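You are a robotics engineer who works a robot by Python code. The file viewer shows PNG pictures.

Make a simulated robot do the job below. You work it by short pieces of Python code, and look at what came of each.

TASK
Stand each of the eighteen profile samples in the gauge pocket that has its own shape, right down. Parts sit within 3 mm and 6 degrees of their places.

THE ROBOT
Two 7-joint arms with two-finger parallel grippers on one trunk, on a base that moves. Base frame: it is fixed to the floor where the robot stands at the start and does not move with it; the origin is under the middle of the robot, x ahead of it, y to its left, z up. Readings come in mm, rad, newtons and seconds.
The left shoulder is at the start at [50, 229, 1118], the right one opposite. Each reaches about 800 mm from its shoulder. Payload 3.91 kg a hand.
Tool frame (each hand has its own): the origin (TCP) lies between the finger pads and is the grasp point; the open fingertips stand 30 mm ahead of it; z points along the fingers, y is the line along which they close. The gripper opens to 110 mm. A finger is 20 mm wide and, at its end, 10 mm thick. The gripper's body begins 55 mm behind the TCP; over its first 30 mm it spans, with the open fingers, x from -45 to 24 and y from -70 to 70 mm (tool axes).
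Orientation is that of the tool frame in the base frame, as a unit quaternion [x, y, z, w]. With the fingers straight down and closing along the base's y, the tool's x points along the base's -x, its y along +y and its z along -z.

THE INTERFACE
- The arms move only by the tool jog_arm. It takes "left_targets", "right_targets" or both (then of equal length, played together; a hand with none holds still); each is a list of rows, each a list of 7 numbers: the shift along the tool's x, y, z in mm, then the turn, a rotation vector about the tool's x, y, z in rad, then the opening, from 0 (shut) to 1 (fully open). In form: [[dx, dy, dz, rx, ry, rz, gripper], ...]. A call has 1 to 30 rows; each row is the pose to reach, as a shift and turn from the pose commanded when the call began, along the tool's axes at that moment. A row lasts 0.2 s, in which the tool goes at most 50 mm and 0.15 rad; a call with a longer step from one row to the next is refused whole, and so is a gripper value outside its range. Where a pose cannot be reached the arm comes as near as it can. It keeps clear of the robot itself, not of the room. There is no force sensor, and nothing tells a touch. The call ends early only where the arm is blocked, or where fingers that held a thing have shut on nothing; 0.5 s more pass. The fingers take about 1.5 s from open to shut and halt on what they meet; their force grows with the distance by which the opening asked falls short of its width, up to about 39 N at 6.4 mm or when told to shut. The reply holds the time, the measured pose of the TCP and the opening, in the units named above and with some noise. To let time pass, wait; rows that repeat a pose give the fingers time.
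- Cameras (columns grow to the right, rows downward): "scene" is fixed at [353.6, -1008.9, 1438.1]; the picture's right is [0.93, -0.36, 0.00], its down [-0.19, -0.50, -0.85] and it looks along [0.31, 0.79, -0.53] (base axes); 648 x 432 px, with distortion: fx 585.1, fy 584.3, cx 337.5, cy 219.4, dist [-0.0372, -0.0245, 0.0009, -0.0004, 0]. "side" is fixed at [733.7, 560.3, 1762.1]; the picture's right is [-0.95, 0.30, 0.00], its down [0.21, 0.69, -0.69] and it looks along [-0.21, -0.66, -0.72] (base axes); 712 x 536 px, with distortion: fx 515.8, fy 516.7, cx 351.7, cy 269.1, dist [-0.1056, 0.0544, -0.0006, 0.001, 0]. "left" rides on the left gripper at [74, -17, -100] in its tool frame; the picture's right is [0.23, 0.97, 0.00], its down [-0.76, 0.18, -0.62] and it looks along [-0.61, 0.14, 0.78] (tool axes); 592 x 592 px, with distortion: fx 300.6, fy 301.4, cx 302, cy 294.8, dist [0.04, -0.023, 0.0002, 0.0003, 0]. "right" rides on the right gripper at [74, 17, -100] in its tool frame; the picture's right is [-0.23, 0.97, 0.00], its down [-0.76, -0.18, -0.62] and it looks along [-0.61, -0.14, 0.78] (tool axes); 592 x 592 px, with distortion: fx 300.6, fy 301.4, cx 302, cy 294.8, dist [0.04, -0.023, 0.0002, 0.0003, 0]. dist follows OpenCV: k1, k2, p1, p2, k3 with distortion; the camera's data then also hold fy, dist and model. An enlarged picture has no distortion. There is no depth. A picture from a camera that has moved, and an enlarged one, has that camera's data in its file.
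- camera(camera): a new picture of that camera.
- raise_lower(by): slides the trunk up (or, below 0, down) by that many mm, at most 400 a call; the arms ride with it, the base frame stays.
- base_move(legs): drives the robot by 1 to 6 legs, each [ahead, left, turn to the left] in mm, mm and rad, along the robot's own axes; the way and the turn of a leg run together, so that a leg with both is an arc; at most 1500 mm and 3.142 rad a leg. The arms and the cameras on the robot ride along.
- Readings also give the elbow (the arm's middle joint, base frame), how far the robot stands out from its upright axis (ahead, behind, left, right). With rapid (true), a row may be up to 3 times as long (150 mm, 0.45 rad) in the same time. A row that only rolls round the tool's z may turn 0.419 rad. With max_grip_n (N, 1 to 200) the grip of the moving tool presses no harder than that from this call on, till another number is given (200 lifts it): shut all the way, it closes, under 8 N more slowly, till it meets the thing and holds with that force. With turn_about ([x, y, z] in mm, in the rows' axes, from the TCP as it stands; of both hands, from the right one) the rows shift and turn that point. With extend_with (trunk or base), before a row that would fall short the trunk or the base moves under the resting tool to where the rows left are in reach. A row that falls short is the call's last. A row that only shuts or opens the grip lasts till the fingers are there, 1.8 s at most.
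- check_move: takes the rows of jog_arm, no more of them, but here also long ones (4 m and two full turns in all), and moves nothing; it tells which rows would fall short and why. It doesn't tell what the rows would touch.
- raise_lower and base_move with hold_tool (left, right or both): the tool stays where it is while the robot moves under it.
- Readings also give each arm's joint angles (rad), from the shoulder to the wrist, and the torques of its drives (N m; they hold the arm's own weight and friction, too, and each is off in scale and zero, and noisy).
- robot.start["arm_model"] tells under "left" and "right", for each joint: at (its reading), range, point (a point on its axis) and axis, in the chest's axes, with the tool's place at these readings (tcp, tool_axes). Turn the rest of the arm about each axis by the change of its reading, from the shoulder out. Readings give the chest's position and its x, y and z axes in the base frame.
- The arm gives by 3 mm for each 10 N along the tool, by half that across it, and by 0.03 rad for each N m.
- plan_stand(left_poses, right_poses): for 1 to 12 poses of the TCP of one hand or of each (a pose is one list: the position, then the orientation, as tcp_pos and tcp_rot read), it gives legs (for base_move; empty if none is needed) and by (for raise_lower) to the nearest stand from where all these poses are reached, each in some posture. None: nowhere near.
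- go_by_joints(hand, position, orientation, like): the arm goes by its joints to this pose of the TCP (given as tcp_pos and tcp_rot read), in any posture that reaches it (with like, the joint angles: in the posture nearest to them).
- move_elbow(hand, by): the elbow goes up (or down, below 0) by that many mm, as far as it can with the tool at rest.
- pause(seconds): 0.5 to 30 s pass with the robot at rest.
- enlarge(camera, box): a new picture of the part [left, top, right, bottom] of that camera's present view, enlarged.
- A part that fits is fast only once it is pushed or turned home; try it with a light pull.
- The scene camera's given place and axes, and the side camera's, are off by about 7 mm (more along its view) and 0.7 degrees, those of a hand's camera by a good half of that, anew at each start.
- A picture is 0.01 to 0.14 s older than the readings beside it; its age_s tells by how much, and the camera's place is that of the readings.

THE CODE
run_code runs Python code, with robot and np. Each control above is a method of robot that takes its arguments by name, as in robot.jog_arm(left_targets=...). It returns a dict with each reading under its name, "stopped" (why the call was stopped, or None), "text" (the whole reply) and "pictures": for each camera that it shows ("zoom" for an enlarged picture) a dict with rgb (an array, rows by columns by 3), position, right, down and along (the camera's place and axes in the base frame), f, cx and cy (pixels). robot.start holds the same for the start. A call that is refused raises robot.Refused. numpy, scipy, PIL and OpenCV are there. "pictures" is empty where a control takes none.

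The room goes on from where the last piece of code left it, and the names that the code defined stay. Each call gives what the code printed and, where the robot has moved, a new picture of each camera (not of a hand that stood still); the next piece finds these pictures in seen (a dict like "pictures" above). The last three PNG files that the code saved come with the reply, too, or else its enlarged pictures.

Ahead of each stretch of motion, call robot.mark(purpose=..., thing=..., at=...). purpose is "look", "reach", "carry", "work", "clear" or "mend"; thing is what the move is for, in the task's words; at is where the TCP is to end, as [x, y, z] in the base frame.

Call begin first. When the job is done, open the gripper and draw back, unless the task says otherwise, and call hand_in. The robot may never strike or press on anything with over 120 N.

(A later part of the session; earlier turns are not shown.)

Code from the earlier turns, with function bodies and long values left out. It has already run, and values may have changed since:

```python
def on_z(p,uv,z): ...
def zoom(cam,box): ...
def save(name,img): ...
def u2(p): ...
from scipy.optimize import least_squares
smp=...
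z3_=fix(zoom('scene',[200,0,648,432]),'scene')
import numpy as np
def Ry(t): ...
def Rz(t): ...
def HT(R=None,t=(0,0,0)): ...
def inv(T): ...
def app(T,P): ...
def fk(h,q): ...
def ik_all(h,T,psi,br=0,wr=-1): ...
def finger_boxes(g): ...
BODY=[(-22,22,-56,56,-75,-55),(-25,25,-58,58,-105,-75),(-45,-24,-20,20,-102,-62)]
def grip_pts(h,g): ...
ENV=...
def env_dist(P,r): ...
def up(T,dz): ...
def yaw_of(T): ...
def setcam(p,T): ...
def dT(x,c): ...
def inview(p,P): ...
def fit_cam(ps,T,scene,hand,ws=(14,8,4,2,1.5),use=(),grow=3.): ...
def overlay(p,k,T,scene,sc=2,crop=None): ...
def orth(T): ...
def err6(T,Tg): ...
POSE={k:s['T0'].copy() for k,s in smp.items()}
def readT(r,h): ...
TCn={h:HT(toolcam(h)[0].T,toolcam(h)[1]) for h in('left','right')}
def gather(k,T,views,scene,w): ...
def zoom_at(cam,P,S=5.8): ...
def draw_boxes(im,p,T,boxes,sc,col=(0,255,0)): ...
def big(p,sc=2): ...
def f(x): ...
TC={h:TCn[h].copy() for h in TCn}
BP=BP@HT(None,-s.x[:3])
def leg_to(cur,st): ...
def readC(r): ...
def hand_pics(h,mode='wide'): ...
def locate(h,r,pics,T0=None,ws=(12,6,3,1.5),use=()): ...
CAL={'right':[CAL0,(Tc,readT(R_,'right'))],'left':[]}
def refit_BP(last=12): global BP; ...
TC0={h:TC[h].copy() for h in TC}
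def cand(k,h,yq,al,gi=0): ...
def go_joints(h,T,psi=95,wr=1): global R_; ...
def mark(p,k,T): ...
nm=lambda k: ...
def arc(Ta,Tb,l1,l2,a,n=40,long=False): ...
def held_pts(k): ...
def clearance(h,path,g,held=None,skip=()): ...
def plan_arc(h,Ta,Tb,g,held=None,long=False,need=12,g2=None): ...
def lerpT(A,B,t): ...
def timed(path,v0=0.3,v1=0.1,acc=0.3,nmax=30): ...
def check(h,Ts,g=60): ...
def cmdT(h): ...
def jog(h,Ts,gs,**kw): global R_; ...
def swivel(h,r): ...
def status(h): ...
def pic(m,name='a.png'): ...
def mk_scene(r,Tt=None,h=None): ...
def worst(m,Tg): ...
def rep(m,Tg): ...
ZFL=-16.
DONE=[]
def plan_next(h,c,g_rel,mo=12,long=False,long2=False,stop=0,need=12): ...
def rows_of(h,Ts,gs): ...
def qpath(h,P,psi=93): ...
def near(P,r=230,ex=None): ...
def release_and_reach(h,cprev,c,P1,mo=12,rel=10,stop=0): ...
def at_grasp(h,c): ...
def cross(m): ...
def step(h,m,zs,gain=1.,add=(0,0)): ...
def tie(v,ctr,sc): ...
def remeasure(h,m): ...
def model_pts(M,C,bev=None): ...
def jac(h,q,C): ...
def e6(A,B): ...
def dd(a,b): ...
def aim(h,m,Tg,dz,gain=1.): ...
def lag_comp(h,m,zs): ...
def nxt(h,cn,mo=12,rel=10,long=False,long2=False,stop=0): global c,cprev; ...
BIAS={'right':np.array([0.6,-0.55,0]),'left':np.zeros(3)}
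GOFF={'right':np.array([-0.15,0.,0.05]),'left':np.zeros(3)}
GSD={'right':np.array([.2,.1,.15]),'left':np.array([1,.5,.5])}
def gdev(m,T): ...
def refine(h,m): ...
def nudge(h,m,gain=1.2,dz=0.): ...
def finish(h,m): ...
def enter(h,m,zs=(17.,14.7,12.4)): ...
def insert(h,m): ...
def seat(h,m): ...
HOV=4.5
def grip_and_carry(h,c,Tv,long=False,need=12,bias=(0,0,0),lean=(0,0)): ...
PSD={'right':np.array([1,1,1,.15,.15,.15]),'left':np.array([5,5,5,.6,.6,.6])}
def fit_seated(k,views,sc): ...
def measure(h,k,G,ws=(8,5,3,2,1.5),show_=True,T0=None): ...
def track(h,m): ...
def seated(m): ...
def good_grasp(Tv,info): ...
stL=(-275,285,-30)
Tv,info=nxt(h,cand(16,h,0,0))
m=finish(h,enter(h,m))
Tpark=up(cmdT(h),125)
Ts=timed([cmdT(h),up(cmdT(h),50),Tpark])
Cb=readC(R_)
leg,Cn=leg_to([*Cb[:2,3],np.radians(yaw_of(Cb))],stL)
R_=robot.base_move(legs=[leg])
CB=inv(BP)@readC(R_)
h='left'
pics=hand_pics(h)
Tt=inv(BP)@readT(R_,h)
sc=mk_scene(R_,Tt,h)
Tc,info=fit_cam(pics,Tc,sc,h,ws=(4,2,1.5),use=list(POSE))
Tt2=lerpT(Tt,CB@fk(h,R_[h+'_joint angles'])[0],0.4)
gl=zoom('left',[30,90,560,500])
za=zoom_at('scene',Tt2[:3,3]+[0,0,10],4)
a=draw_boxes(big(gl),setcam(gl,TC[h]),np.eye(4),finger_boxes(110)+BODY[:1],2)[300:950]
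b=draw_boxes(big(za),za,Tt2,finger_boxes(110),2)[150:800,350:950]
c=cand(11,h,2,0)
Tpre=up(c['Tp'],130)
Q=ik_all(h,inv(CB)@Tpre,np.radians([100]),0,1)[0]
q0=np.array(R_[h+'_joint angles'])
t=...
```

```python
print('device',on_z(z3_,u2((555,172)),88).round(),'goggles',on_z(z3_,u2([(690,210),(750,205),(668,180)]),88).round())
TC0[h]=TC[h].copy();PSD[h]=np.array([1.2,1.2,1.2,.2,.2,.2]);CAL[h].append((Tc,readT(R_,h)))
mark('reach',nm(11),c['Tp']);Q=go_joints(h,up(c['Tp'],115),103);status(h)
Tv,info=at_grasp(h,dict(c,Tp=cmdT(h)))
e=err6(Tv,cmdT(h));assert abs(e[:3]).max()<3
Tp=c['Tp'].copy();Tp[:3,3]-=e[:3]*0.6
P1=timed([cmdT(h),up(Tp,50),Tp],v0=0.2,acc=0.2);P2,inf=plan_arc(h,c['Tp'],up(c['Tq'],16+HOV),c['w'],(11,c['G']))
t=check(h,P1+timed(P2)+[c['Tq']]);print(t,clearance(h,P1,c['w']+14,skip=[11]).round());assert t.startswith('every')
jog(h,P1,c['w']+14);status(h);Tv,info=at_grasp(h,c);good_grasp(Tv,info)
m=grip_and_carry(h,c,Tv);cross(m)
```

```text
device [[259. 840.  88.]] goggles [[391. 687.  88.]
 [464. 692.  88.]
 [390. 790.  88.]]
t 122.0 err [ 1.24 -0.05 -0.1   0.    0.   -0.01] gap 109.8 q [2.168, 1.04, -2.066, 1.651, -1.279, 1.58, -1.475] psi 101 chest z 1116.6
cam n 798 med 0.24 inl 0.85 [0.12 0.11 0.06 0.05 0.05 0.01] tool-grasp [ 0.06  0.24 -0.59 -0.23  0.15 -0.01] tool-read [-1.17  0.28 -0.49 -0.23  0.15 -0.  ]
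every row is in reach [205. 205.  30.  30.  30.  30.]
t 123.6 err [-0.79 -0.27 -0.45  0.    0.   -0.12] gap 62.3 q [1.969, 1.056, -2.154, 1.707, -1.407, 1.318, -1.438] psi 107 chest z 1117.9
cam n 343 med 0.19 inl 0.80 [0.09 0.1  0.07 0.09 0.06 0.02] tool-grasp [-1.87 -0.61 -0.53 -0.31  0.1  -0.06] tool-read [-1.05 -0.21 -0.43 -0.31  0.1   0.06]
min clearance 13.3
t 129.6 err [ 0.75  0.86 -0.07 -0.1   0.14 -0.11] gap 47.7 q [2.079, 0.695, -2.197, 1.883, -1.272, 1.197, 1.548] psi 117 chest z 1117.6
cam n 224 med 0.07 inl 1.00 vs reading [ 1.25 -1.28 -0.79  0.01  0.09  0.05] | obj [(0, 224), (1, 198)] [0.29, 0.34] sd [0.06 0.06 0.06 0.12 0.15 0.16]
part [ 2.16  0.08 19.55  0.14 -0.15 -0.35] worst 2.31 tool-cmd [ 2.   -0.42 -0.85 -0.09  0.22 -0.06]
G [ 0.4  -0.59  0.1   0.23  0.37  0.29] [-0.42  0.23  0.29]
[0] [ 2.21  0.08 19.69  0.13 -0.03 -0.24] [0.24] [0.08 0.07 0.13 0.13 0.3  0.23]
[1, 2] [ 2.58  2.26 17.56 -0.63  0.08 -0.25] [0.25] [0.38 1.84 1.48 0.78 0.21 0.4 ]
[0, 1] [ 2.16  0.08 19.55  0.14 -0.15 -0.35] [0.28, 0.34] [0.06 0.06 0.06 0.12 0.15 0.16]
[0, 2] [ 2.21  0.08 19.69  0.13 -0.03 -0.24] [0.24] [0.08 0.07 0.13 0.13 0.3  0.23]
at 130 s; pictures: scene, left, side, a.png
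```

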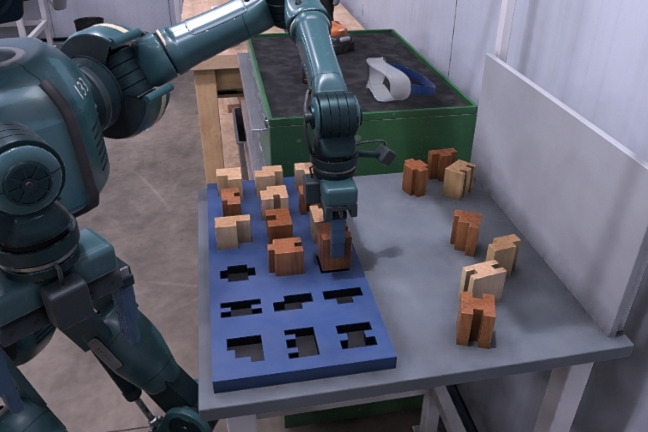

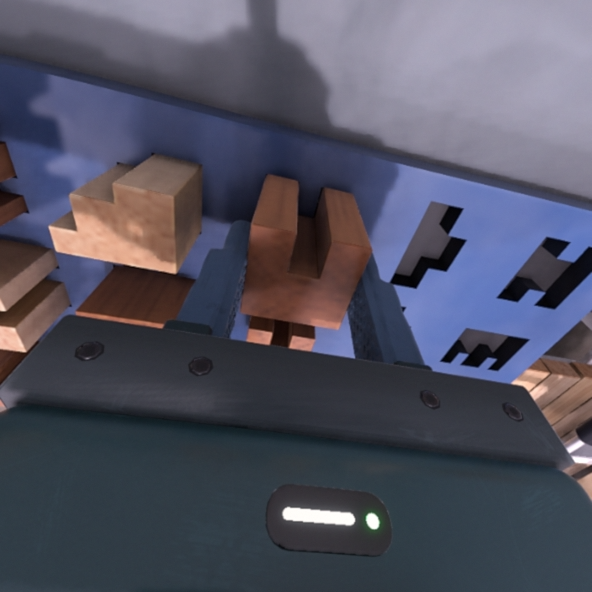

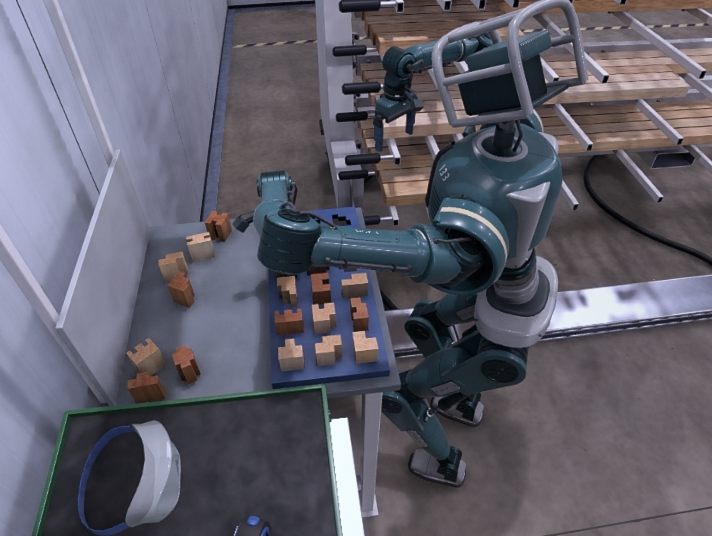

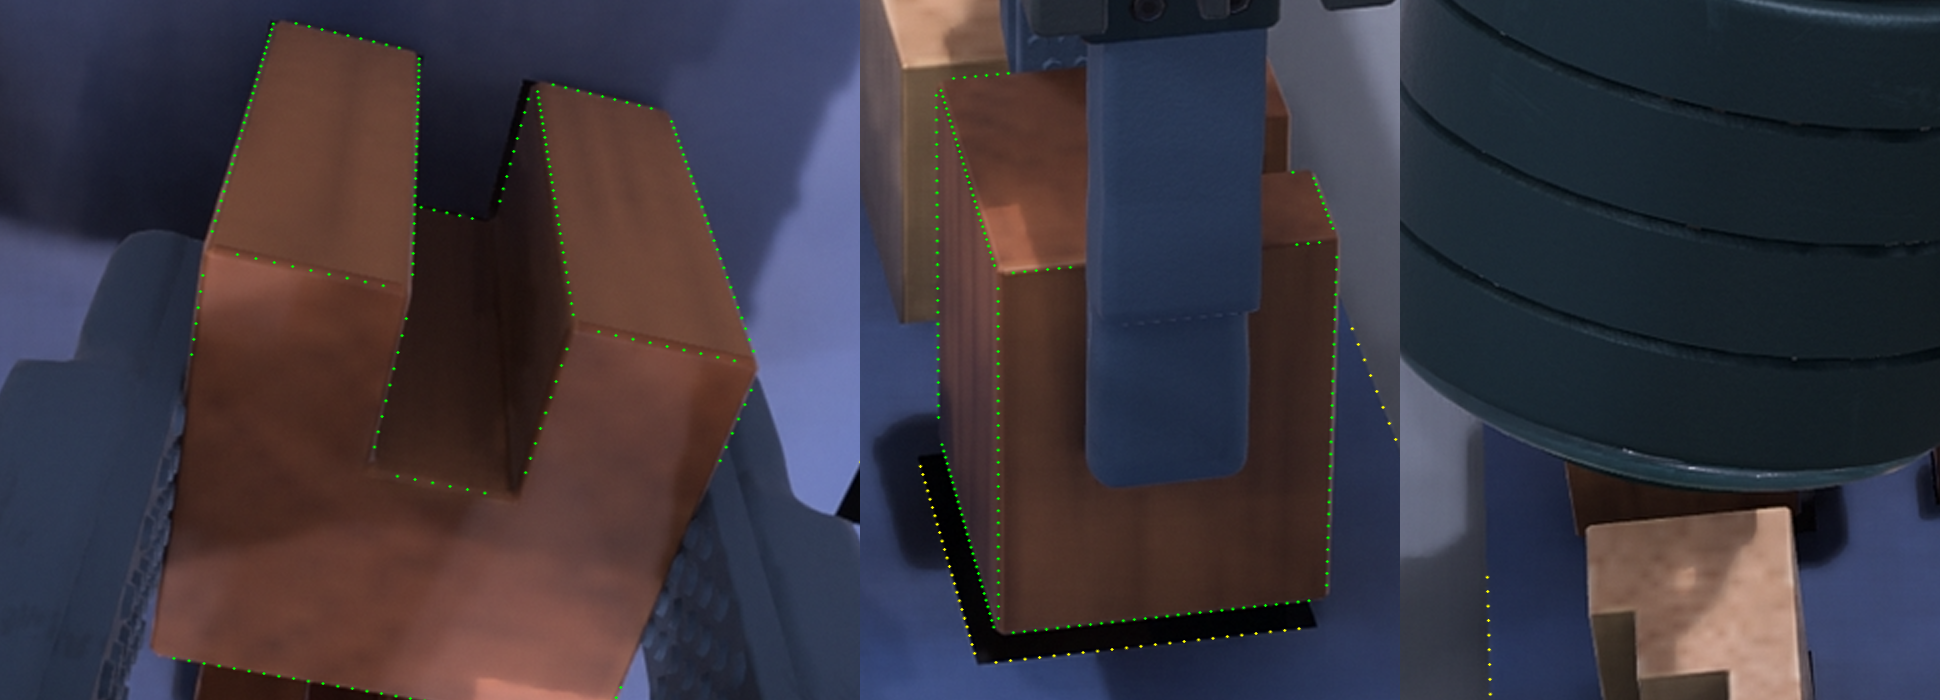

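```python
def insert(h,m):
    assert m['ic']['inl']>0.7 and worst(m,m['Tg'])<3.5 and m['io']['sd'][:2].max()<0.2 and m['io']['med'][0]<0.7 and abs(m['dr'][:3]).max()<2.5,'check the measurement'
    z=m['T'][2,3]-ZFL;zs=(17.,14.7,12.4) if z>17.6 else(16.3,14.5,12.4)
    if worst(m,m['Tg'])>1.4 and z>18.3: zs=(18.,16.7,14.7,12.4)
    return finish(h,enter(h,m,zs))
m=insert(h,m);seated(m)
gd=gdev(m,m['T'])
def refit_TC(h,gd):
    def f(x):
        D=dT(x[3:],np.zeros(3));r=[]
        for Tc,Tr in CAL[h]:
            e=err6(Tc@inv(D@TC[h]),inv(BP)@Tr);e[:3]-=x[:3]+[0,-.65,.3];r+=list(e/[.5,.5,.5,.12,.12,.12])
        p=np.array([0,0,15.]);g=gd+[(app(D,p)-p)[1],np.degrees(x[6]*.01),np.degrees(x[8]*.01)]
        return np.r_[r,x[:3]/.3,g/[.15,.15,.2]]
    s=least_squares(f,np.zeros(9));TC[h]=dT(s.x[3:],np.zeros(3))@TC[h];print(s.x.round(2),np.sqrt(np.mean(s.fun**2)));return s.fun[-3:]*[.15,.15,.2]
GOFF[h]=0.5*refit_TC(h,gd);GSD[h]=np.array([.3,.18,.22]);print(GOFF[h])
BIAS[h]=np.array([0.5,-0.2,0])
Tv,info=nxt(h,cand(7,h,2,-30,0));good_grasp(Tv,info)
m=refine(h,grip_and_carry(h,c,Tv,bias=BIAS[h]))
```

```text
t 130.9 comp [0. 0.] dtorque [-0.9 -1.4  0.2 -0.2  0.2 -0.1 -0. ]
cam n 241 med 0.07 inl 1.00 part [-0.37 -0.02 13.64  0.18 -0.25  0.11] worst 0.41 tool-cmd [ 1.53 -0.47  0.39 -0.05  0.12  0.05]
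t 131.8 [10.33, -0.96, 3.14, -1.03, 0.06, -0.2, 0.01]
cam n 227 med 0.06 inl 1.00 part [-0.4  -0.34  0.1   0.4  -0.19 -0.01] worst 0.40 tool-cmd [ 1.41 -1.02  1.38  0.17  0.18 -0.07]
SEATED
[ 0.04  0.05 -0.    0.6   0.51  0.65  0.06  0.21 -0.08] 0.90490057594624
[0.04080401 0.13170682 0.11966656]
arcs (42, 48, np.float64(12.1)) (30, 20, np.float64(19.4)) rows 11 12 clear [13.2 13. ] [19. 12.]
every row is in reach
t 135.0 err [ 0.4  -0.8   1.12 -0.11  0.08 -0.17] gap 44.1 q [1.731, 0.346, -2.176, 0.867, -1.607, 1.073, 1.302] psi 122 chest z 1118.0
cam n 185 med 0.18 inl 0.87 [0.24 0.2  0.1  0.15 0.18 0.04] tool-grasp [ 0.45 -0.14  1.22  0.14 -0.08 -0.24] tool-read [ 0.05  0.67  0.1   0.25 -0.16 -0.07]
min clearance 19.0
t 138.6 err [-0.39 -0.76  0.3   0.03  0.08  0.02] gap 31.3 q [2.077, 0.216, -2.105, 2.056, -1.71, 1.339, 2.33] psi 126 chest z 1117.1
cam n 397 med 0.08 inl 1.00 vs reading [ 0.7   0.8   0.08  0.1   0.14 -0.07] | obj [(0, 49), (1, 122), (2, 96)] [0.14, 0.22, 0.43] sd [0.06 0.09 0.07 0.21 0.15 0.2 ]
part [-0.18  0.39 21.    0.3  -0.18 -0.23] worst 0.51 tool-cmd [ 0.3   0.04  0.39  0.13  0.22 -0.05]
G [ 0.29 -0.02  0.01  0.06  0.41  0.25] [0.12 0.06 0.25]
refined [0.41, 0.27, 0.35] [0.15 0.1  0.22] part [-0.21  0.38 20.99  0.32 -0.29 -0.19] worst 0.48 tool-cmd [ 0.3   0.04  0.39  0.13  0.22 -0.05]
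at 139 s; pictures: scene, left, side, a.png
```

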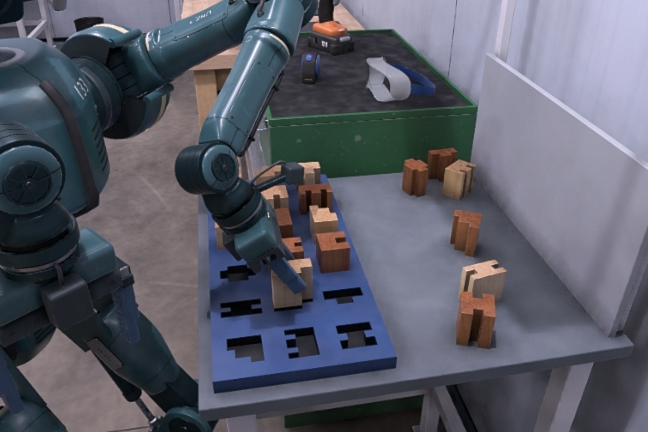

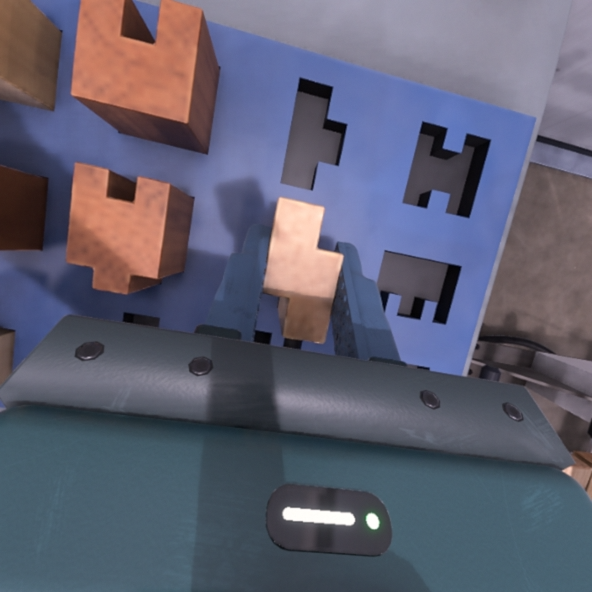

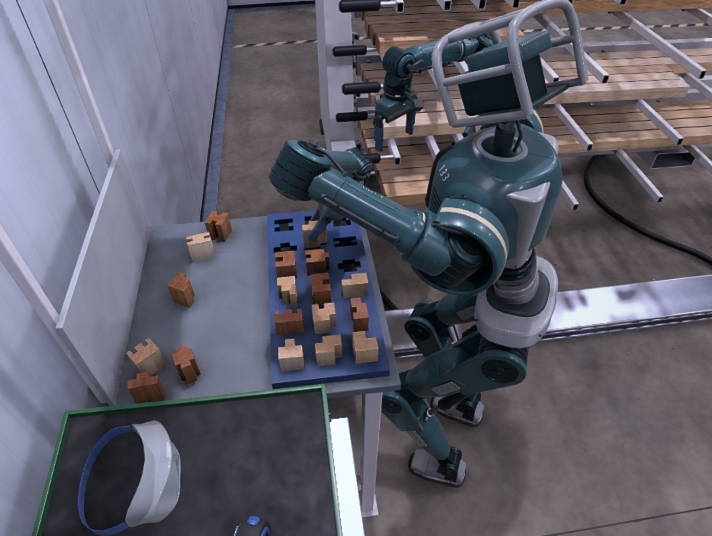

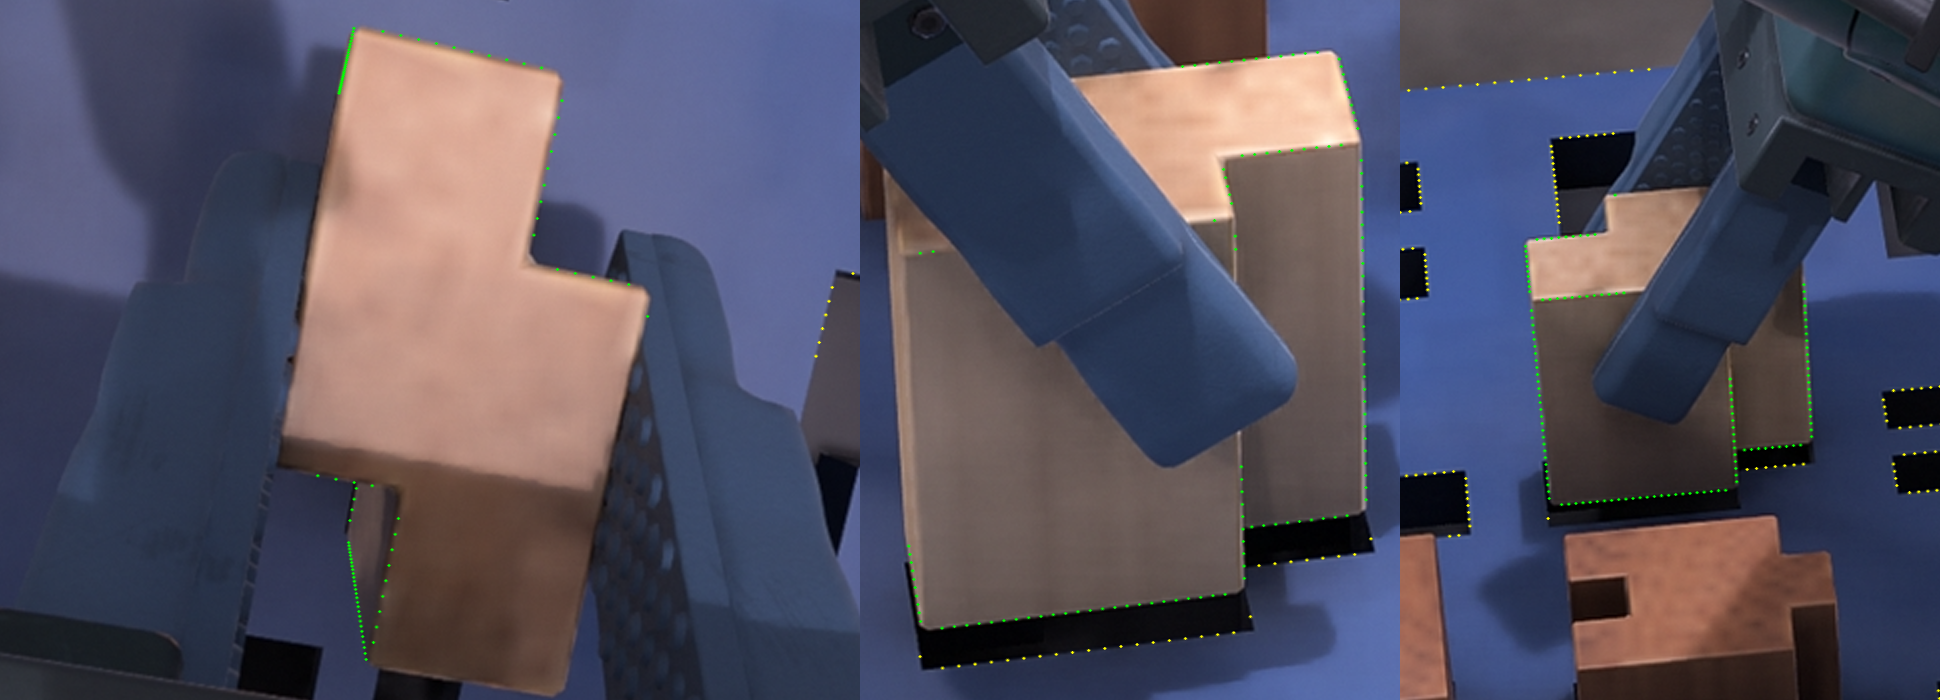

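```python
m=insert(h,m);seated(m)
Tv,info=nxt(h,cand(5,h,2,-20,0));good_grasp(Tv,info)
m=refine(h,grip_and_carry(h,c,Tv,bias=BIAS[h]))
```

```text
t 139.7 comp [0. 0.] dtorque [-0.1 -0.4 -0.2  0.2 -0.1 -0.1  0.1]
cam n 400 med 0.09 inl 1.00 part [-0.12 -0.5  12.35  0.33 -0.29 -0.22] worst 0.61 tool-cmd [ 0.18 -0.45  0.34  0.14  0.22 -0.27]
t 140.5 [10.12, 1.94, 2.68, -1.26, -0.21, 0.18, -0.03]
cam n 393 med 0.09 inl 1.00 part [-0.11 -0.45  0.12  0.28 -0.26 -0.21] worst 0.55 tool-cmd [ 0.18 -0.54  1.37  0.09  0.25 -0.35]
SEATED
arcs (48, 48, np.float64(17.1)) (30, 44, np.float64(15.7)) rows 11 13 clear [12.9 18.7] [23.6 12. ]
every row is in reach
t 143.7 err [ 1.24 -1.07  0.49  0.04 -0.03  0.04] gap 45.3 q [1.712, 0.215, -2.086, 0.796, -1.471, 1.227, 1.311] psi 119 chest z 1117.3
cam n 156 med 0.30 inl 0.69 [0.21 0.26 0.2  0.19 0.15 0.03] tool-grasp [ 1.57 -0.23  1.13  0.03  0.18  0.07] tool-read [ 0.33  0.85  0.64 -0.01  0.21  0.03]
min clearance 15.9
t 147.5 err [ 0.67  0.19  1.46 -0.08  0.07  0.31] gap 31.3 q [2.089, 0.155, -2.005, 2.114, -1.525, 1.285, 2.407] psi 125 chest z 1118.7
cam n 357 med 0.09 inl 1.00 vs reading [ 0.01 -0.91  0.96  0.08  0.07 -0.12] | obj [(0, 162), (1, 161), (2, 175)] [0.24, 0.19, 0.17] sd [0.04 0.08 0.04 0.16 0.11 0.12]
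part [ 1.13 -0.47 22.94  0.08  0.14  0.08] worst 1.16 tool-cmd [ 0.69 -0.73  2.42 -0.    0.14  0.19]
G [ 1.04 -0.04  0.34  0.04 -0.    0.13] [0.02 0.04 0.13]
refined [0.24, 0.2, 0.17] [0.02 0.06 0.13] part [ 1.13 -0.45 22.94  0.1   0.14  0.09] worst 1.16 tool-cmd [ 0.69 -0.73  2.42 -0.    0.14  0.19]
at 148 s; pictures: scene, left, side, a.png
```

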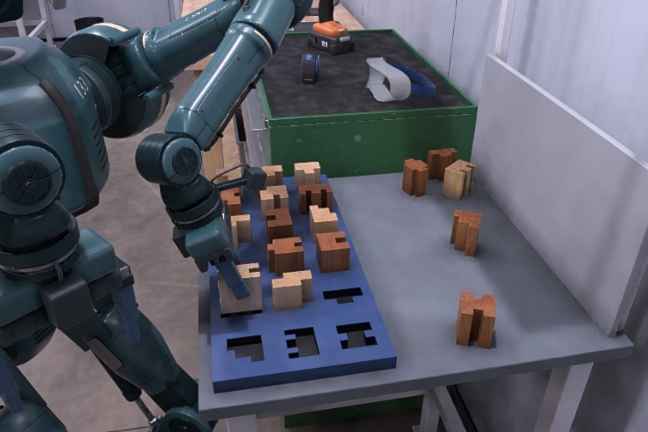

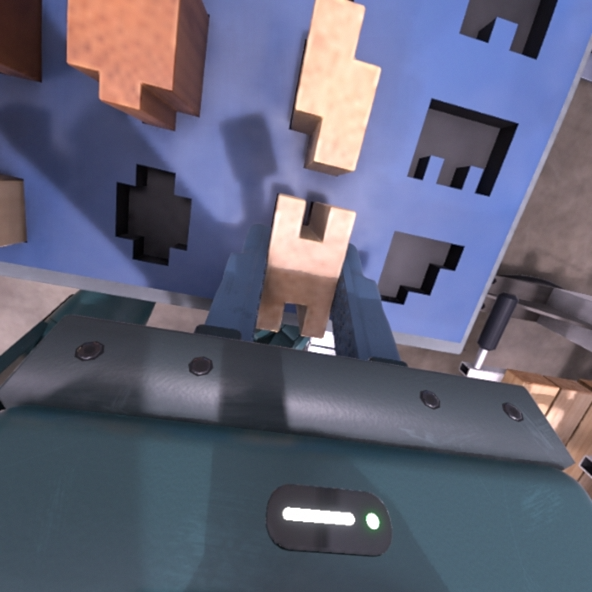

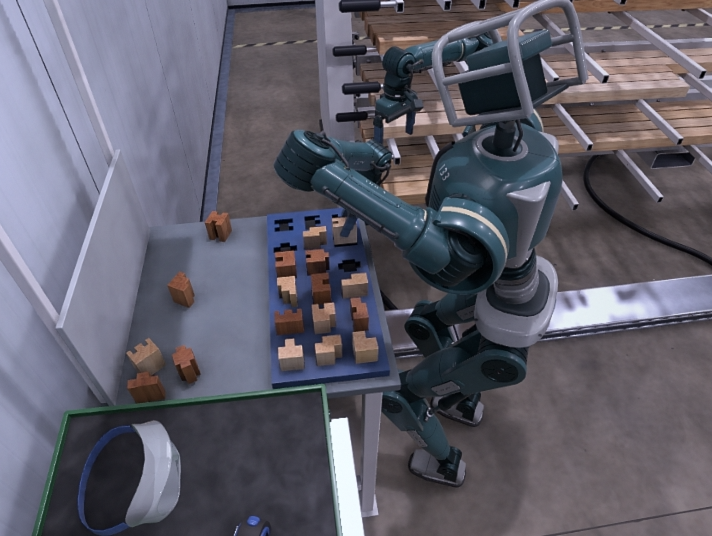

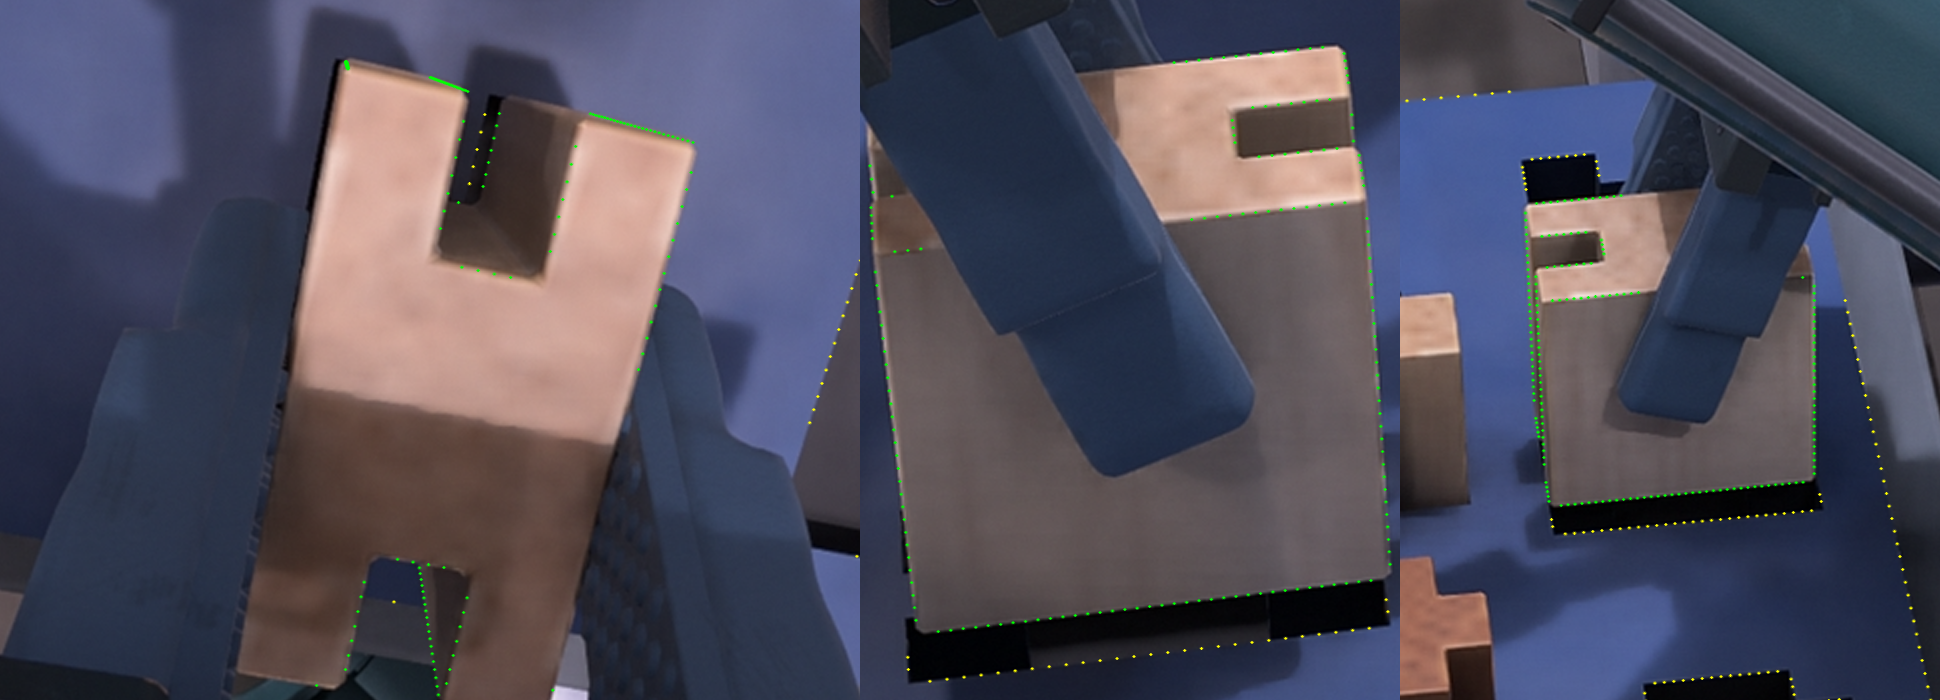

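```python
m=insert(h,m);seated(m)
def arm_clear(h,T):
    C=inv(BP)@readC(R_);Q,E,W,D=ik_all(h,inv(C)@T,np.radians([90,105,120]),0,1);W=app(C,W)
    return [round(env_dist(np.linspace(e,W,8)[:-1],np.r_[70,np.full(6,50)])) for e in app(C,E)],app(C,E[0]).round()
for a in((14,1,-20),(15,2,0),(18,2,-20)): print(a,arm_clear(h,cand(a[0],h,*a[1:])['Tp']))
Tv,info=nxt(h,cand(14,h,1,-20,0));good_grasp(Tv,info)
m=refine(h,grip_and_carry(h,c,Tv,bias=BIAS[h]))
```

```text
t 148.5 comp [-0.06  0.08] dtorque [ 0.1  0.1 -0.  -0.2  0.2  0.3 -0. ]
cam n 351 med 0.10 inl 1.00 part [-0.03  0.62 11.33  0.07  0.1   0.02] worst 0.62 tool-cmd [ 0.68 -0.15  1.35 -0.03  0.1   0.12]
t 149.5 [10.05, 2.99, 2.77, -1.09, -0.09, -0.22, -0.08]
cam n 334 med 0.10 inl 1.00 part [ 0.07 -0.2   0.02  0.16 -0.07  0.12] worst 0.26 tool-cmd [ 0.58 -0.82  2.25  0.06 -0.07  0.22]
SEATED
(14, 1, -20) ([61, 79, 107], array([182., 547., 231.]))
(15, 2, 0) ([6, 40, 80], array([152., 614., 237.]))
(18, 2, -20) ([-6, 27, 65], array([145., 626., 231.]))
arcs (48, 48, np.float64(16.4)) (30, 32, np.float64(12.3)) rows 17 20 clear [11.9 17.7] [21.6 12. ]
every row is in reach
t 153.9 err [-0.34  1.23  2.29  0.05 -0.07 -0.23] gap 52.0 q [1.78, 0.85, -2.124, 0.965, -1.576, 1.239, 1.346] psi 114 chest z 1117.1
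cam n 328 med 0.26 inl 0.79 [0.15 0.15 0.05 0.1  0.12 0.03] tool-grasp [-0.16  1.23  1.47  0.03  0.01 -0.21] tool-read [ 0.18 -0.01 -0.82 -0.03  0.09  0.02]
min clearance 17.0
t 159.1 err [-1.19 -0.42 -0.38 -0.26 -0.13 -0.08] gap 39.3 q [1.84, 0.429, -1.899, 1.817, -1.499, 0.974, 0.339] psi 109 chest z 1116.8
cam n 268 med 0.10 inl 1.00 vs reading [ 0.97 -0.51  0.4   0.1   0.01 -0.02] | obj [(0, 113), (1, 194)] [0.34, 0.2] sd [0.06 0.09 0.07 0.16 0.13 0.18]
part [-0.76 -0.85 20.4  -0.25  0.03 -0.05] worst 0.87 tool-cmd [-0.22 -0.93  0.02 -0.15 -0.12 -0.1 ]
G [-0.09  0.15  0.13 -0.12  0.1  -0.1 ] [ 0.04 -0.12 -0.1 ]
refined [0.24, 0.25] [ 0.04 -0.06 -0.03] part [-0.7  -0.88 20.42 -0.26 -0.05 -0.09] worst 0.91 tool-cmd [-0.22 -0.93  0.02 -0.15 -0.12 -0.1 ]
at 159 s; pictures: scene, left, side, a.png
```

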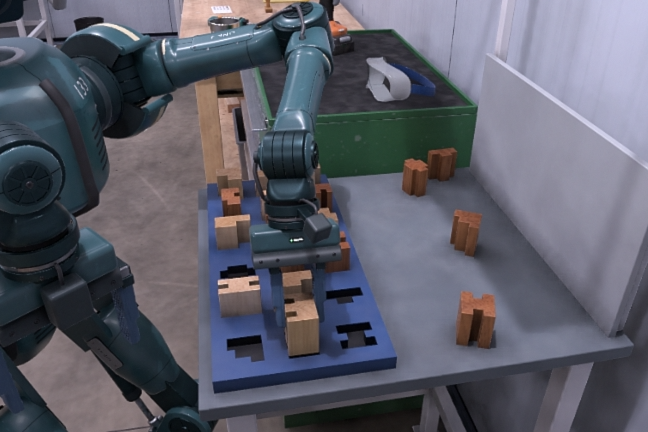

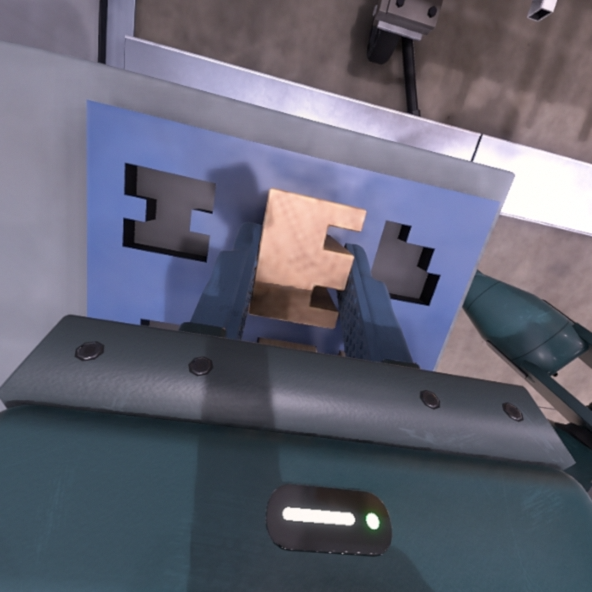

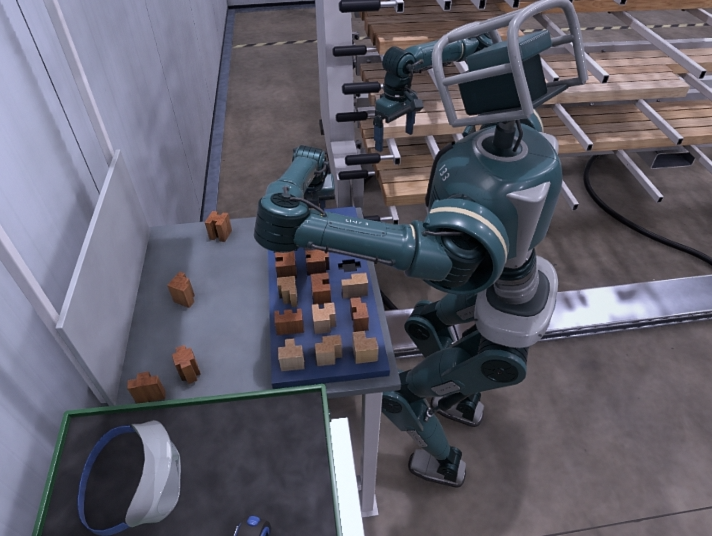

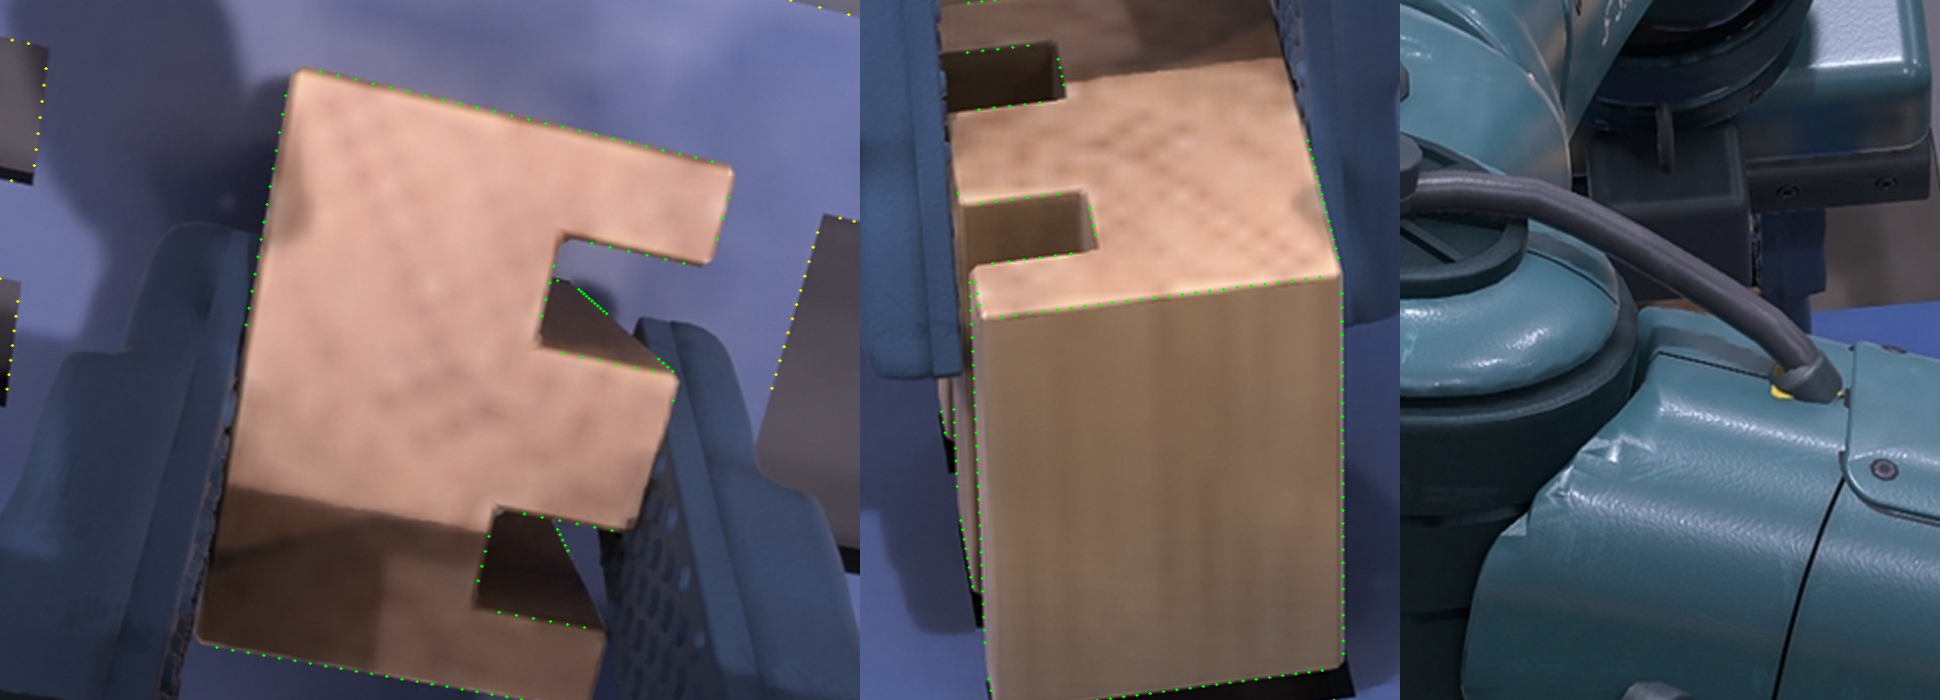

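```python
ENV=np.vstack([ENV[:5],[[365,570,672,900,0,185],[215,305,800,920,0,180]]])
m=insert(h,m);seated(m)
for a in((15,2,0),(18,2,-20),(18,2,-30)): x=cand(a[0],h,*a[1:]);print(a,arm_clear(h,x['Tp']),x['e'])
Tv,info=nxt(h,cand(15,h,2,0,0));good_grasp(Tv,info)
m=refine(h,grip_and_carry(h,c,Tv,bias=[0.4,-0.5,0]))
```

```text
t 159.9 comp [-0.05  0.11] dtorque [-2.2  0.  -1.7  0.  -0.   0.4 -0. ]
cam n 271 med 0.11 inl 1.00 part [ 0.74  0.65 15.42 -0.38 -0.04  0.01] worst 0.75 tool-cmd [ 0.56 -0.26  3.02 -0.27 -0.11  0.01]
NOT ENTERED
Traceback (most recent call last):
  File "code70", line 2, in <module>
    m=insert(h,m);seated(m)
                  ~~~~~~^^^
  File "code59", line 1, in seated
    def seated(m): assert m['T'][2,3]<ZFL+0.8,'not down'
                          ^^^^^^^^^^^^^^^^^^^
AssertionError: not down
at 160 s; pictures: scene, left, side, 476_zoom.png, 477_zoom.png
```

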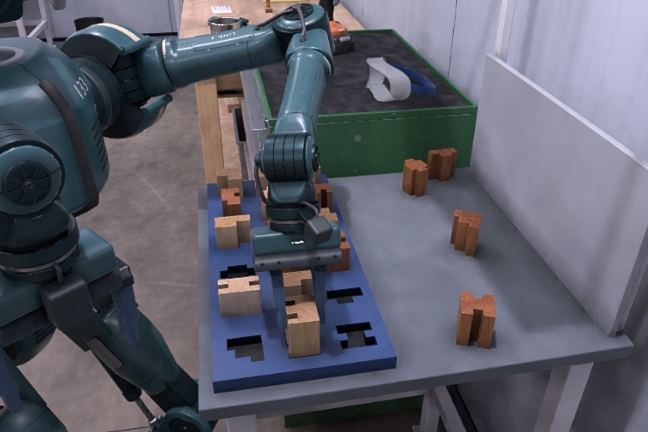

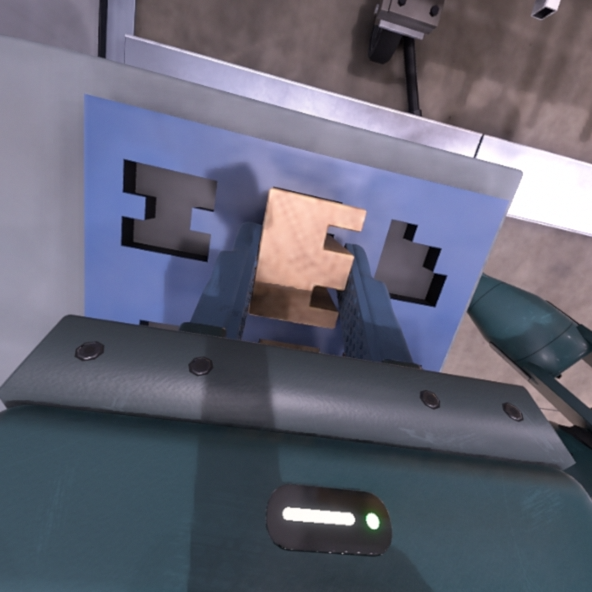

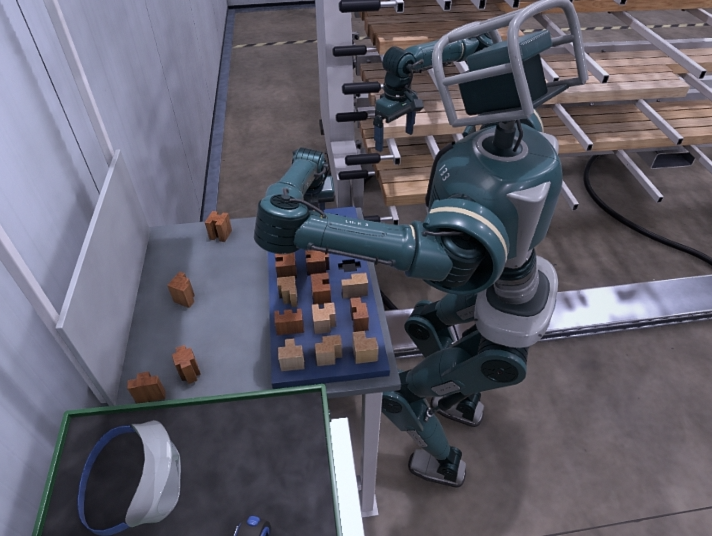

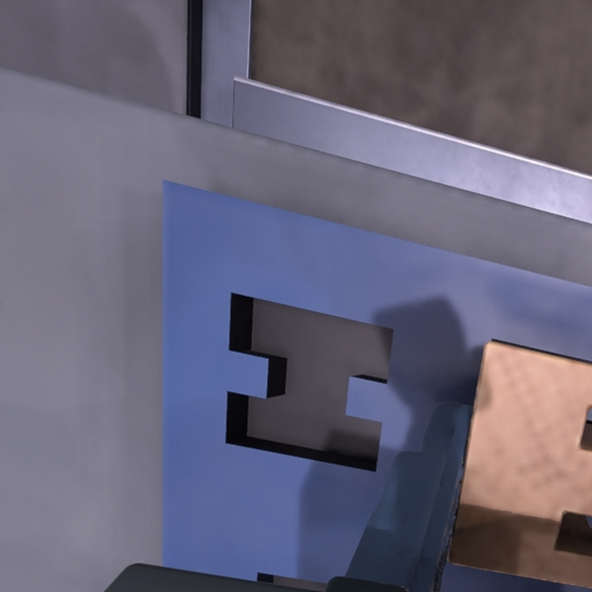

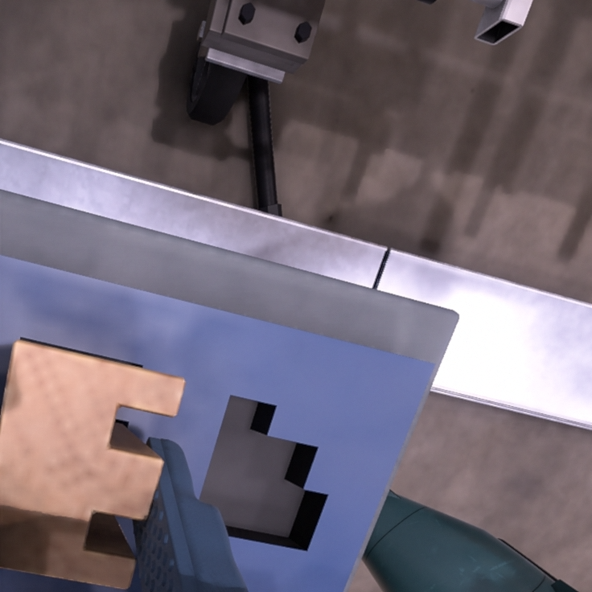

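```python
m=finish(h,nudge(h,m,1.7));save('a.png',m['pics'][0]['rgb'][::3,::3])
```

```text
t 160.4 [12.67, 0.01, 4.43, -0.54, 0.15, -0.9, 0.01]
cam n 272 med 0.11 inl 1.00 part [-0.53  0.54 12.28 -0.31 -0.09  0.06] worst 0.56 tool-cmd [ 0.5   0.65 -0.11 -0.2  -0.16  0.05]
t 161.3 [11.19, -0.37, 4.12, -0.12, 0.33, -0.56, -0.11]
cam n 258 med 0.11 inl 0.97 part [-0.46 -0.59  0.37 -0.36 -0.19  0.05] worst 0.61 tool-cmd [ 0.24 -0.21  1.16 -0.26 -0.26  0.05]
SEATED
at 161 s; pictures: scene, left, side, a.png
```

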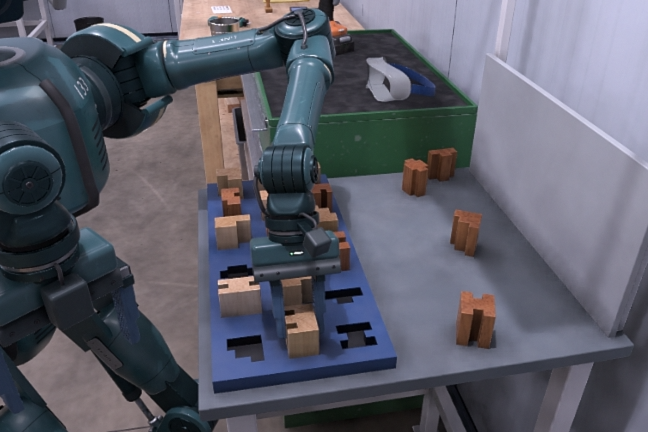

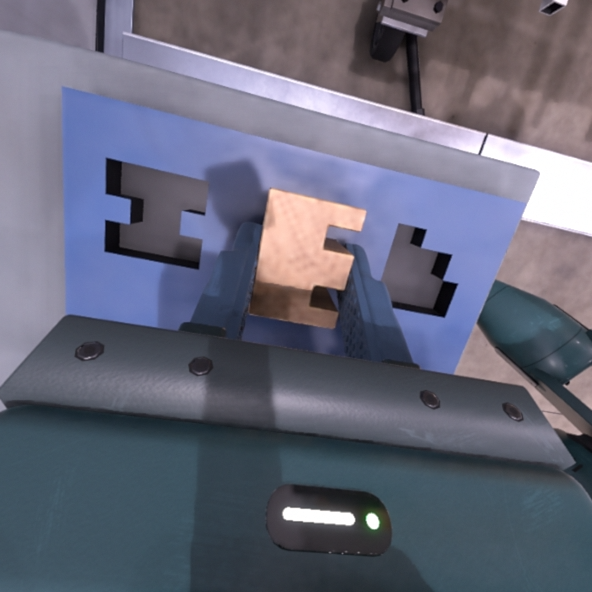

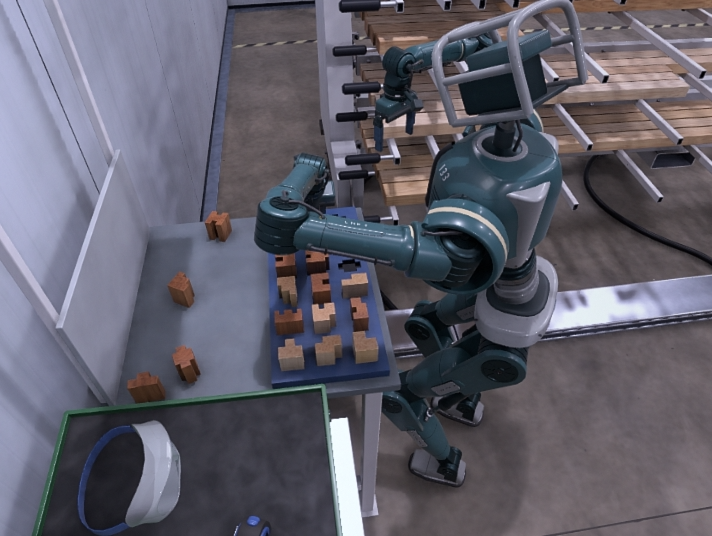

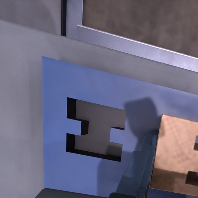

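```python
def enter(h,m,zs=(17.,14.7,12.4)):
    Ts=[aim(h,m,m['Tg'],z) for z in zs];a=np.clip(0.45*err6(m['T'],m['Tg'])[:2],-0.4,0.4)
    for T in Ts: T[:2,3]+=a
    tq=R_[h+'_joint torques'];jog(h,Ts,0);print('t',R_['t'],'comp',a.round(2),'dtorque',(np.array(R_[h+'_joint torques'])-tq).round(1));return track(h,m)
for a in((15,2,0),(18,2,-20),(18,2,-30)): x=cand(a[0],h,*a[1:]);print(a,arm_clear(h,x['Tp']),x['e'])
Tv,info=nxt(h,cand(15,h,2,0,0));good_grasp(Tv,info)
m=refine(h,grip_and_carry(h,c,Tv,bias=[0.4,-0.5,0]))
```

```text
(15, 2, 0) ([66, 106, 132], array([152., 613., 236.])) 78.5474297965091
(18, 2, -20) ([60, 95, 103], array([144., 625., 230.])) 13.29655855622584
(18, 2, -30) ([53, 84, 93], array([127., 649., 223.])) 37.06403108193081
arcs (42, 42, np.float64(12.3)) (42, 44, np.float64(17.1)) rows 15 14 clear [13.8 20.4] [25.4 14. ]
every row is in reach
t 165.2 err [ 0.71 -1.35 -0.3   0.02  0.26 -0.21] gap 50.3 q [1.834, 1.094, -2.058, 1.178, -1.358, 1.391, -0.684] psi 106 chest z 1117.7
cam n 186 med 0.26 inl 0.74 [0.1  0.21 0.19 0.19 0.07 0.06] tool-grasp [ 0.51 -0.71  0.09  0.01  0.27 -0.15] tool-read [-0.2   0.64  0.38 -0.01  0.02  0.06]
min clearance 17.3
t 169.2 err [ 0.54  0.56  0.81 -0.02  0.13  0.12] gap 39.1 q [2.056, 0.595, -2.023, 2.3, -1.365, 1.19, 2.112] psi 114 chest z 1117.3
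  seated 5 [-0.03 -0.29  0.    0.   -0.    0.17] [(0, 176)] [0.12] [0.04 0.06]
  seated 7 [-0.32 -0.43 -0.   -0.   -0.    0.01] [(0, 126)] [0.13] [0.04 0.07]
  seated 8 [-0.37 -0.31  0.01  0.    0.    0.28] [(0, 156), (1, 117)] [0.12, 0.18] [0.04 0.06]
  seated 13 [-0.43  0.39 -0.    0.   -0.   -0.19] [(0, 36), (1, 142)] [0.18, 0.08] [0.04 0.08]
  seated 16 [-0.23 -0.52  0.   -0.   -0.   -0.13] [(0, 123), (1, 74)] [0.11, 0.27] [0.04 0.07]
cam n 543 med 0.17 inl 0.93 vs reading [-1.11 -0.53 -0.65  0.04  0.09 -0.18] | obj [(0, 174), (1, 178), (2, 43)] [0.34, 0.26, 0.21] sd [0.06 0.07 0.06 0.18 0.12 0.17]
part [-1.21  0.74 20.8   0.27  0.27  0.07] worst 1.24 tool-cmd [-0.57  0.04  0.16  0.02  0.22 -0.06]
G [-0.01 -0.18 -0.14  0.25 -0.05 -0.14] [ 0.01  0.25 -0.14]
refined [0.3, 0.27, 0.22] [-0.01  0.22 -0.07] part [-1.2   0.74 20.81  0.24  0.27  0.  ] worst 1.20 tool-cmd [-0.57  0.04  0.16  0.02  0.22 -0.06]
at 169 s; pictures: scene, left, side, a.png
```

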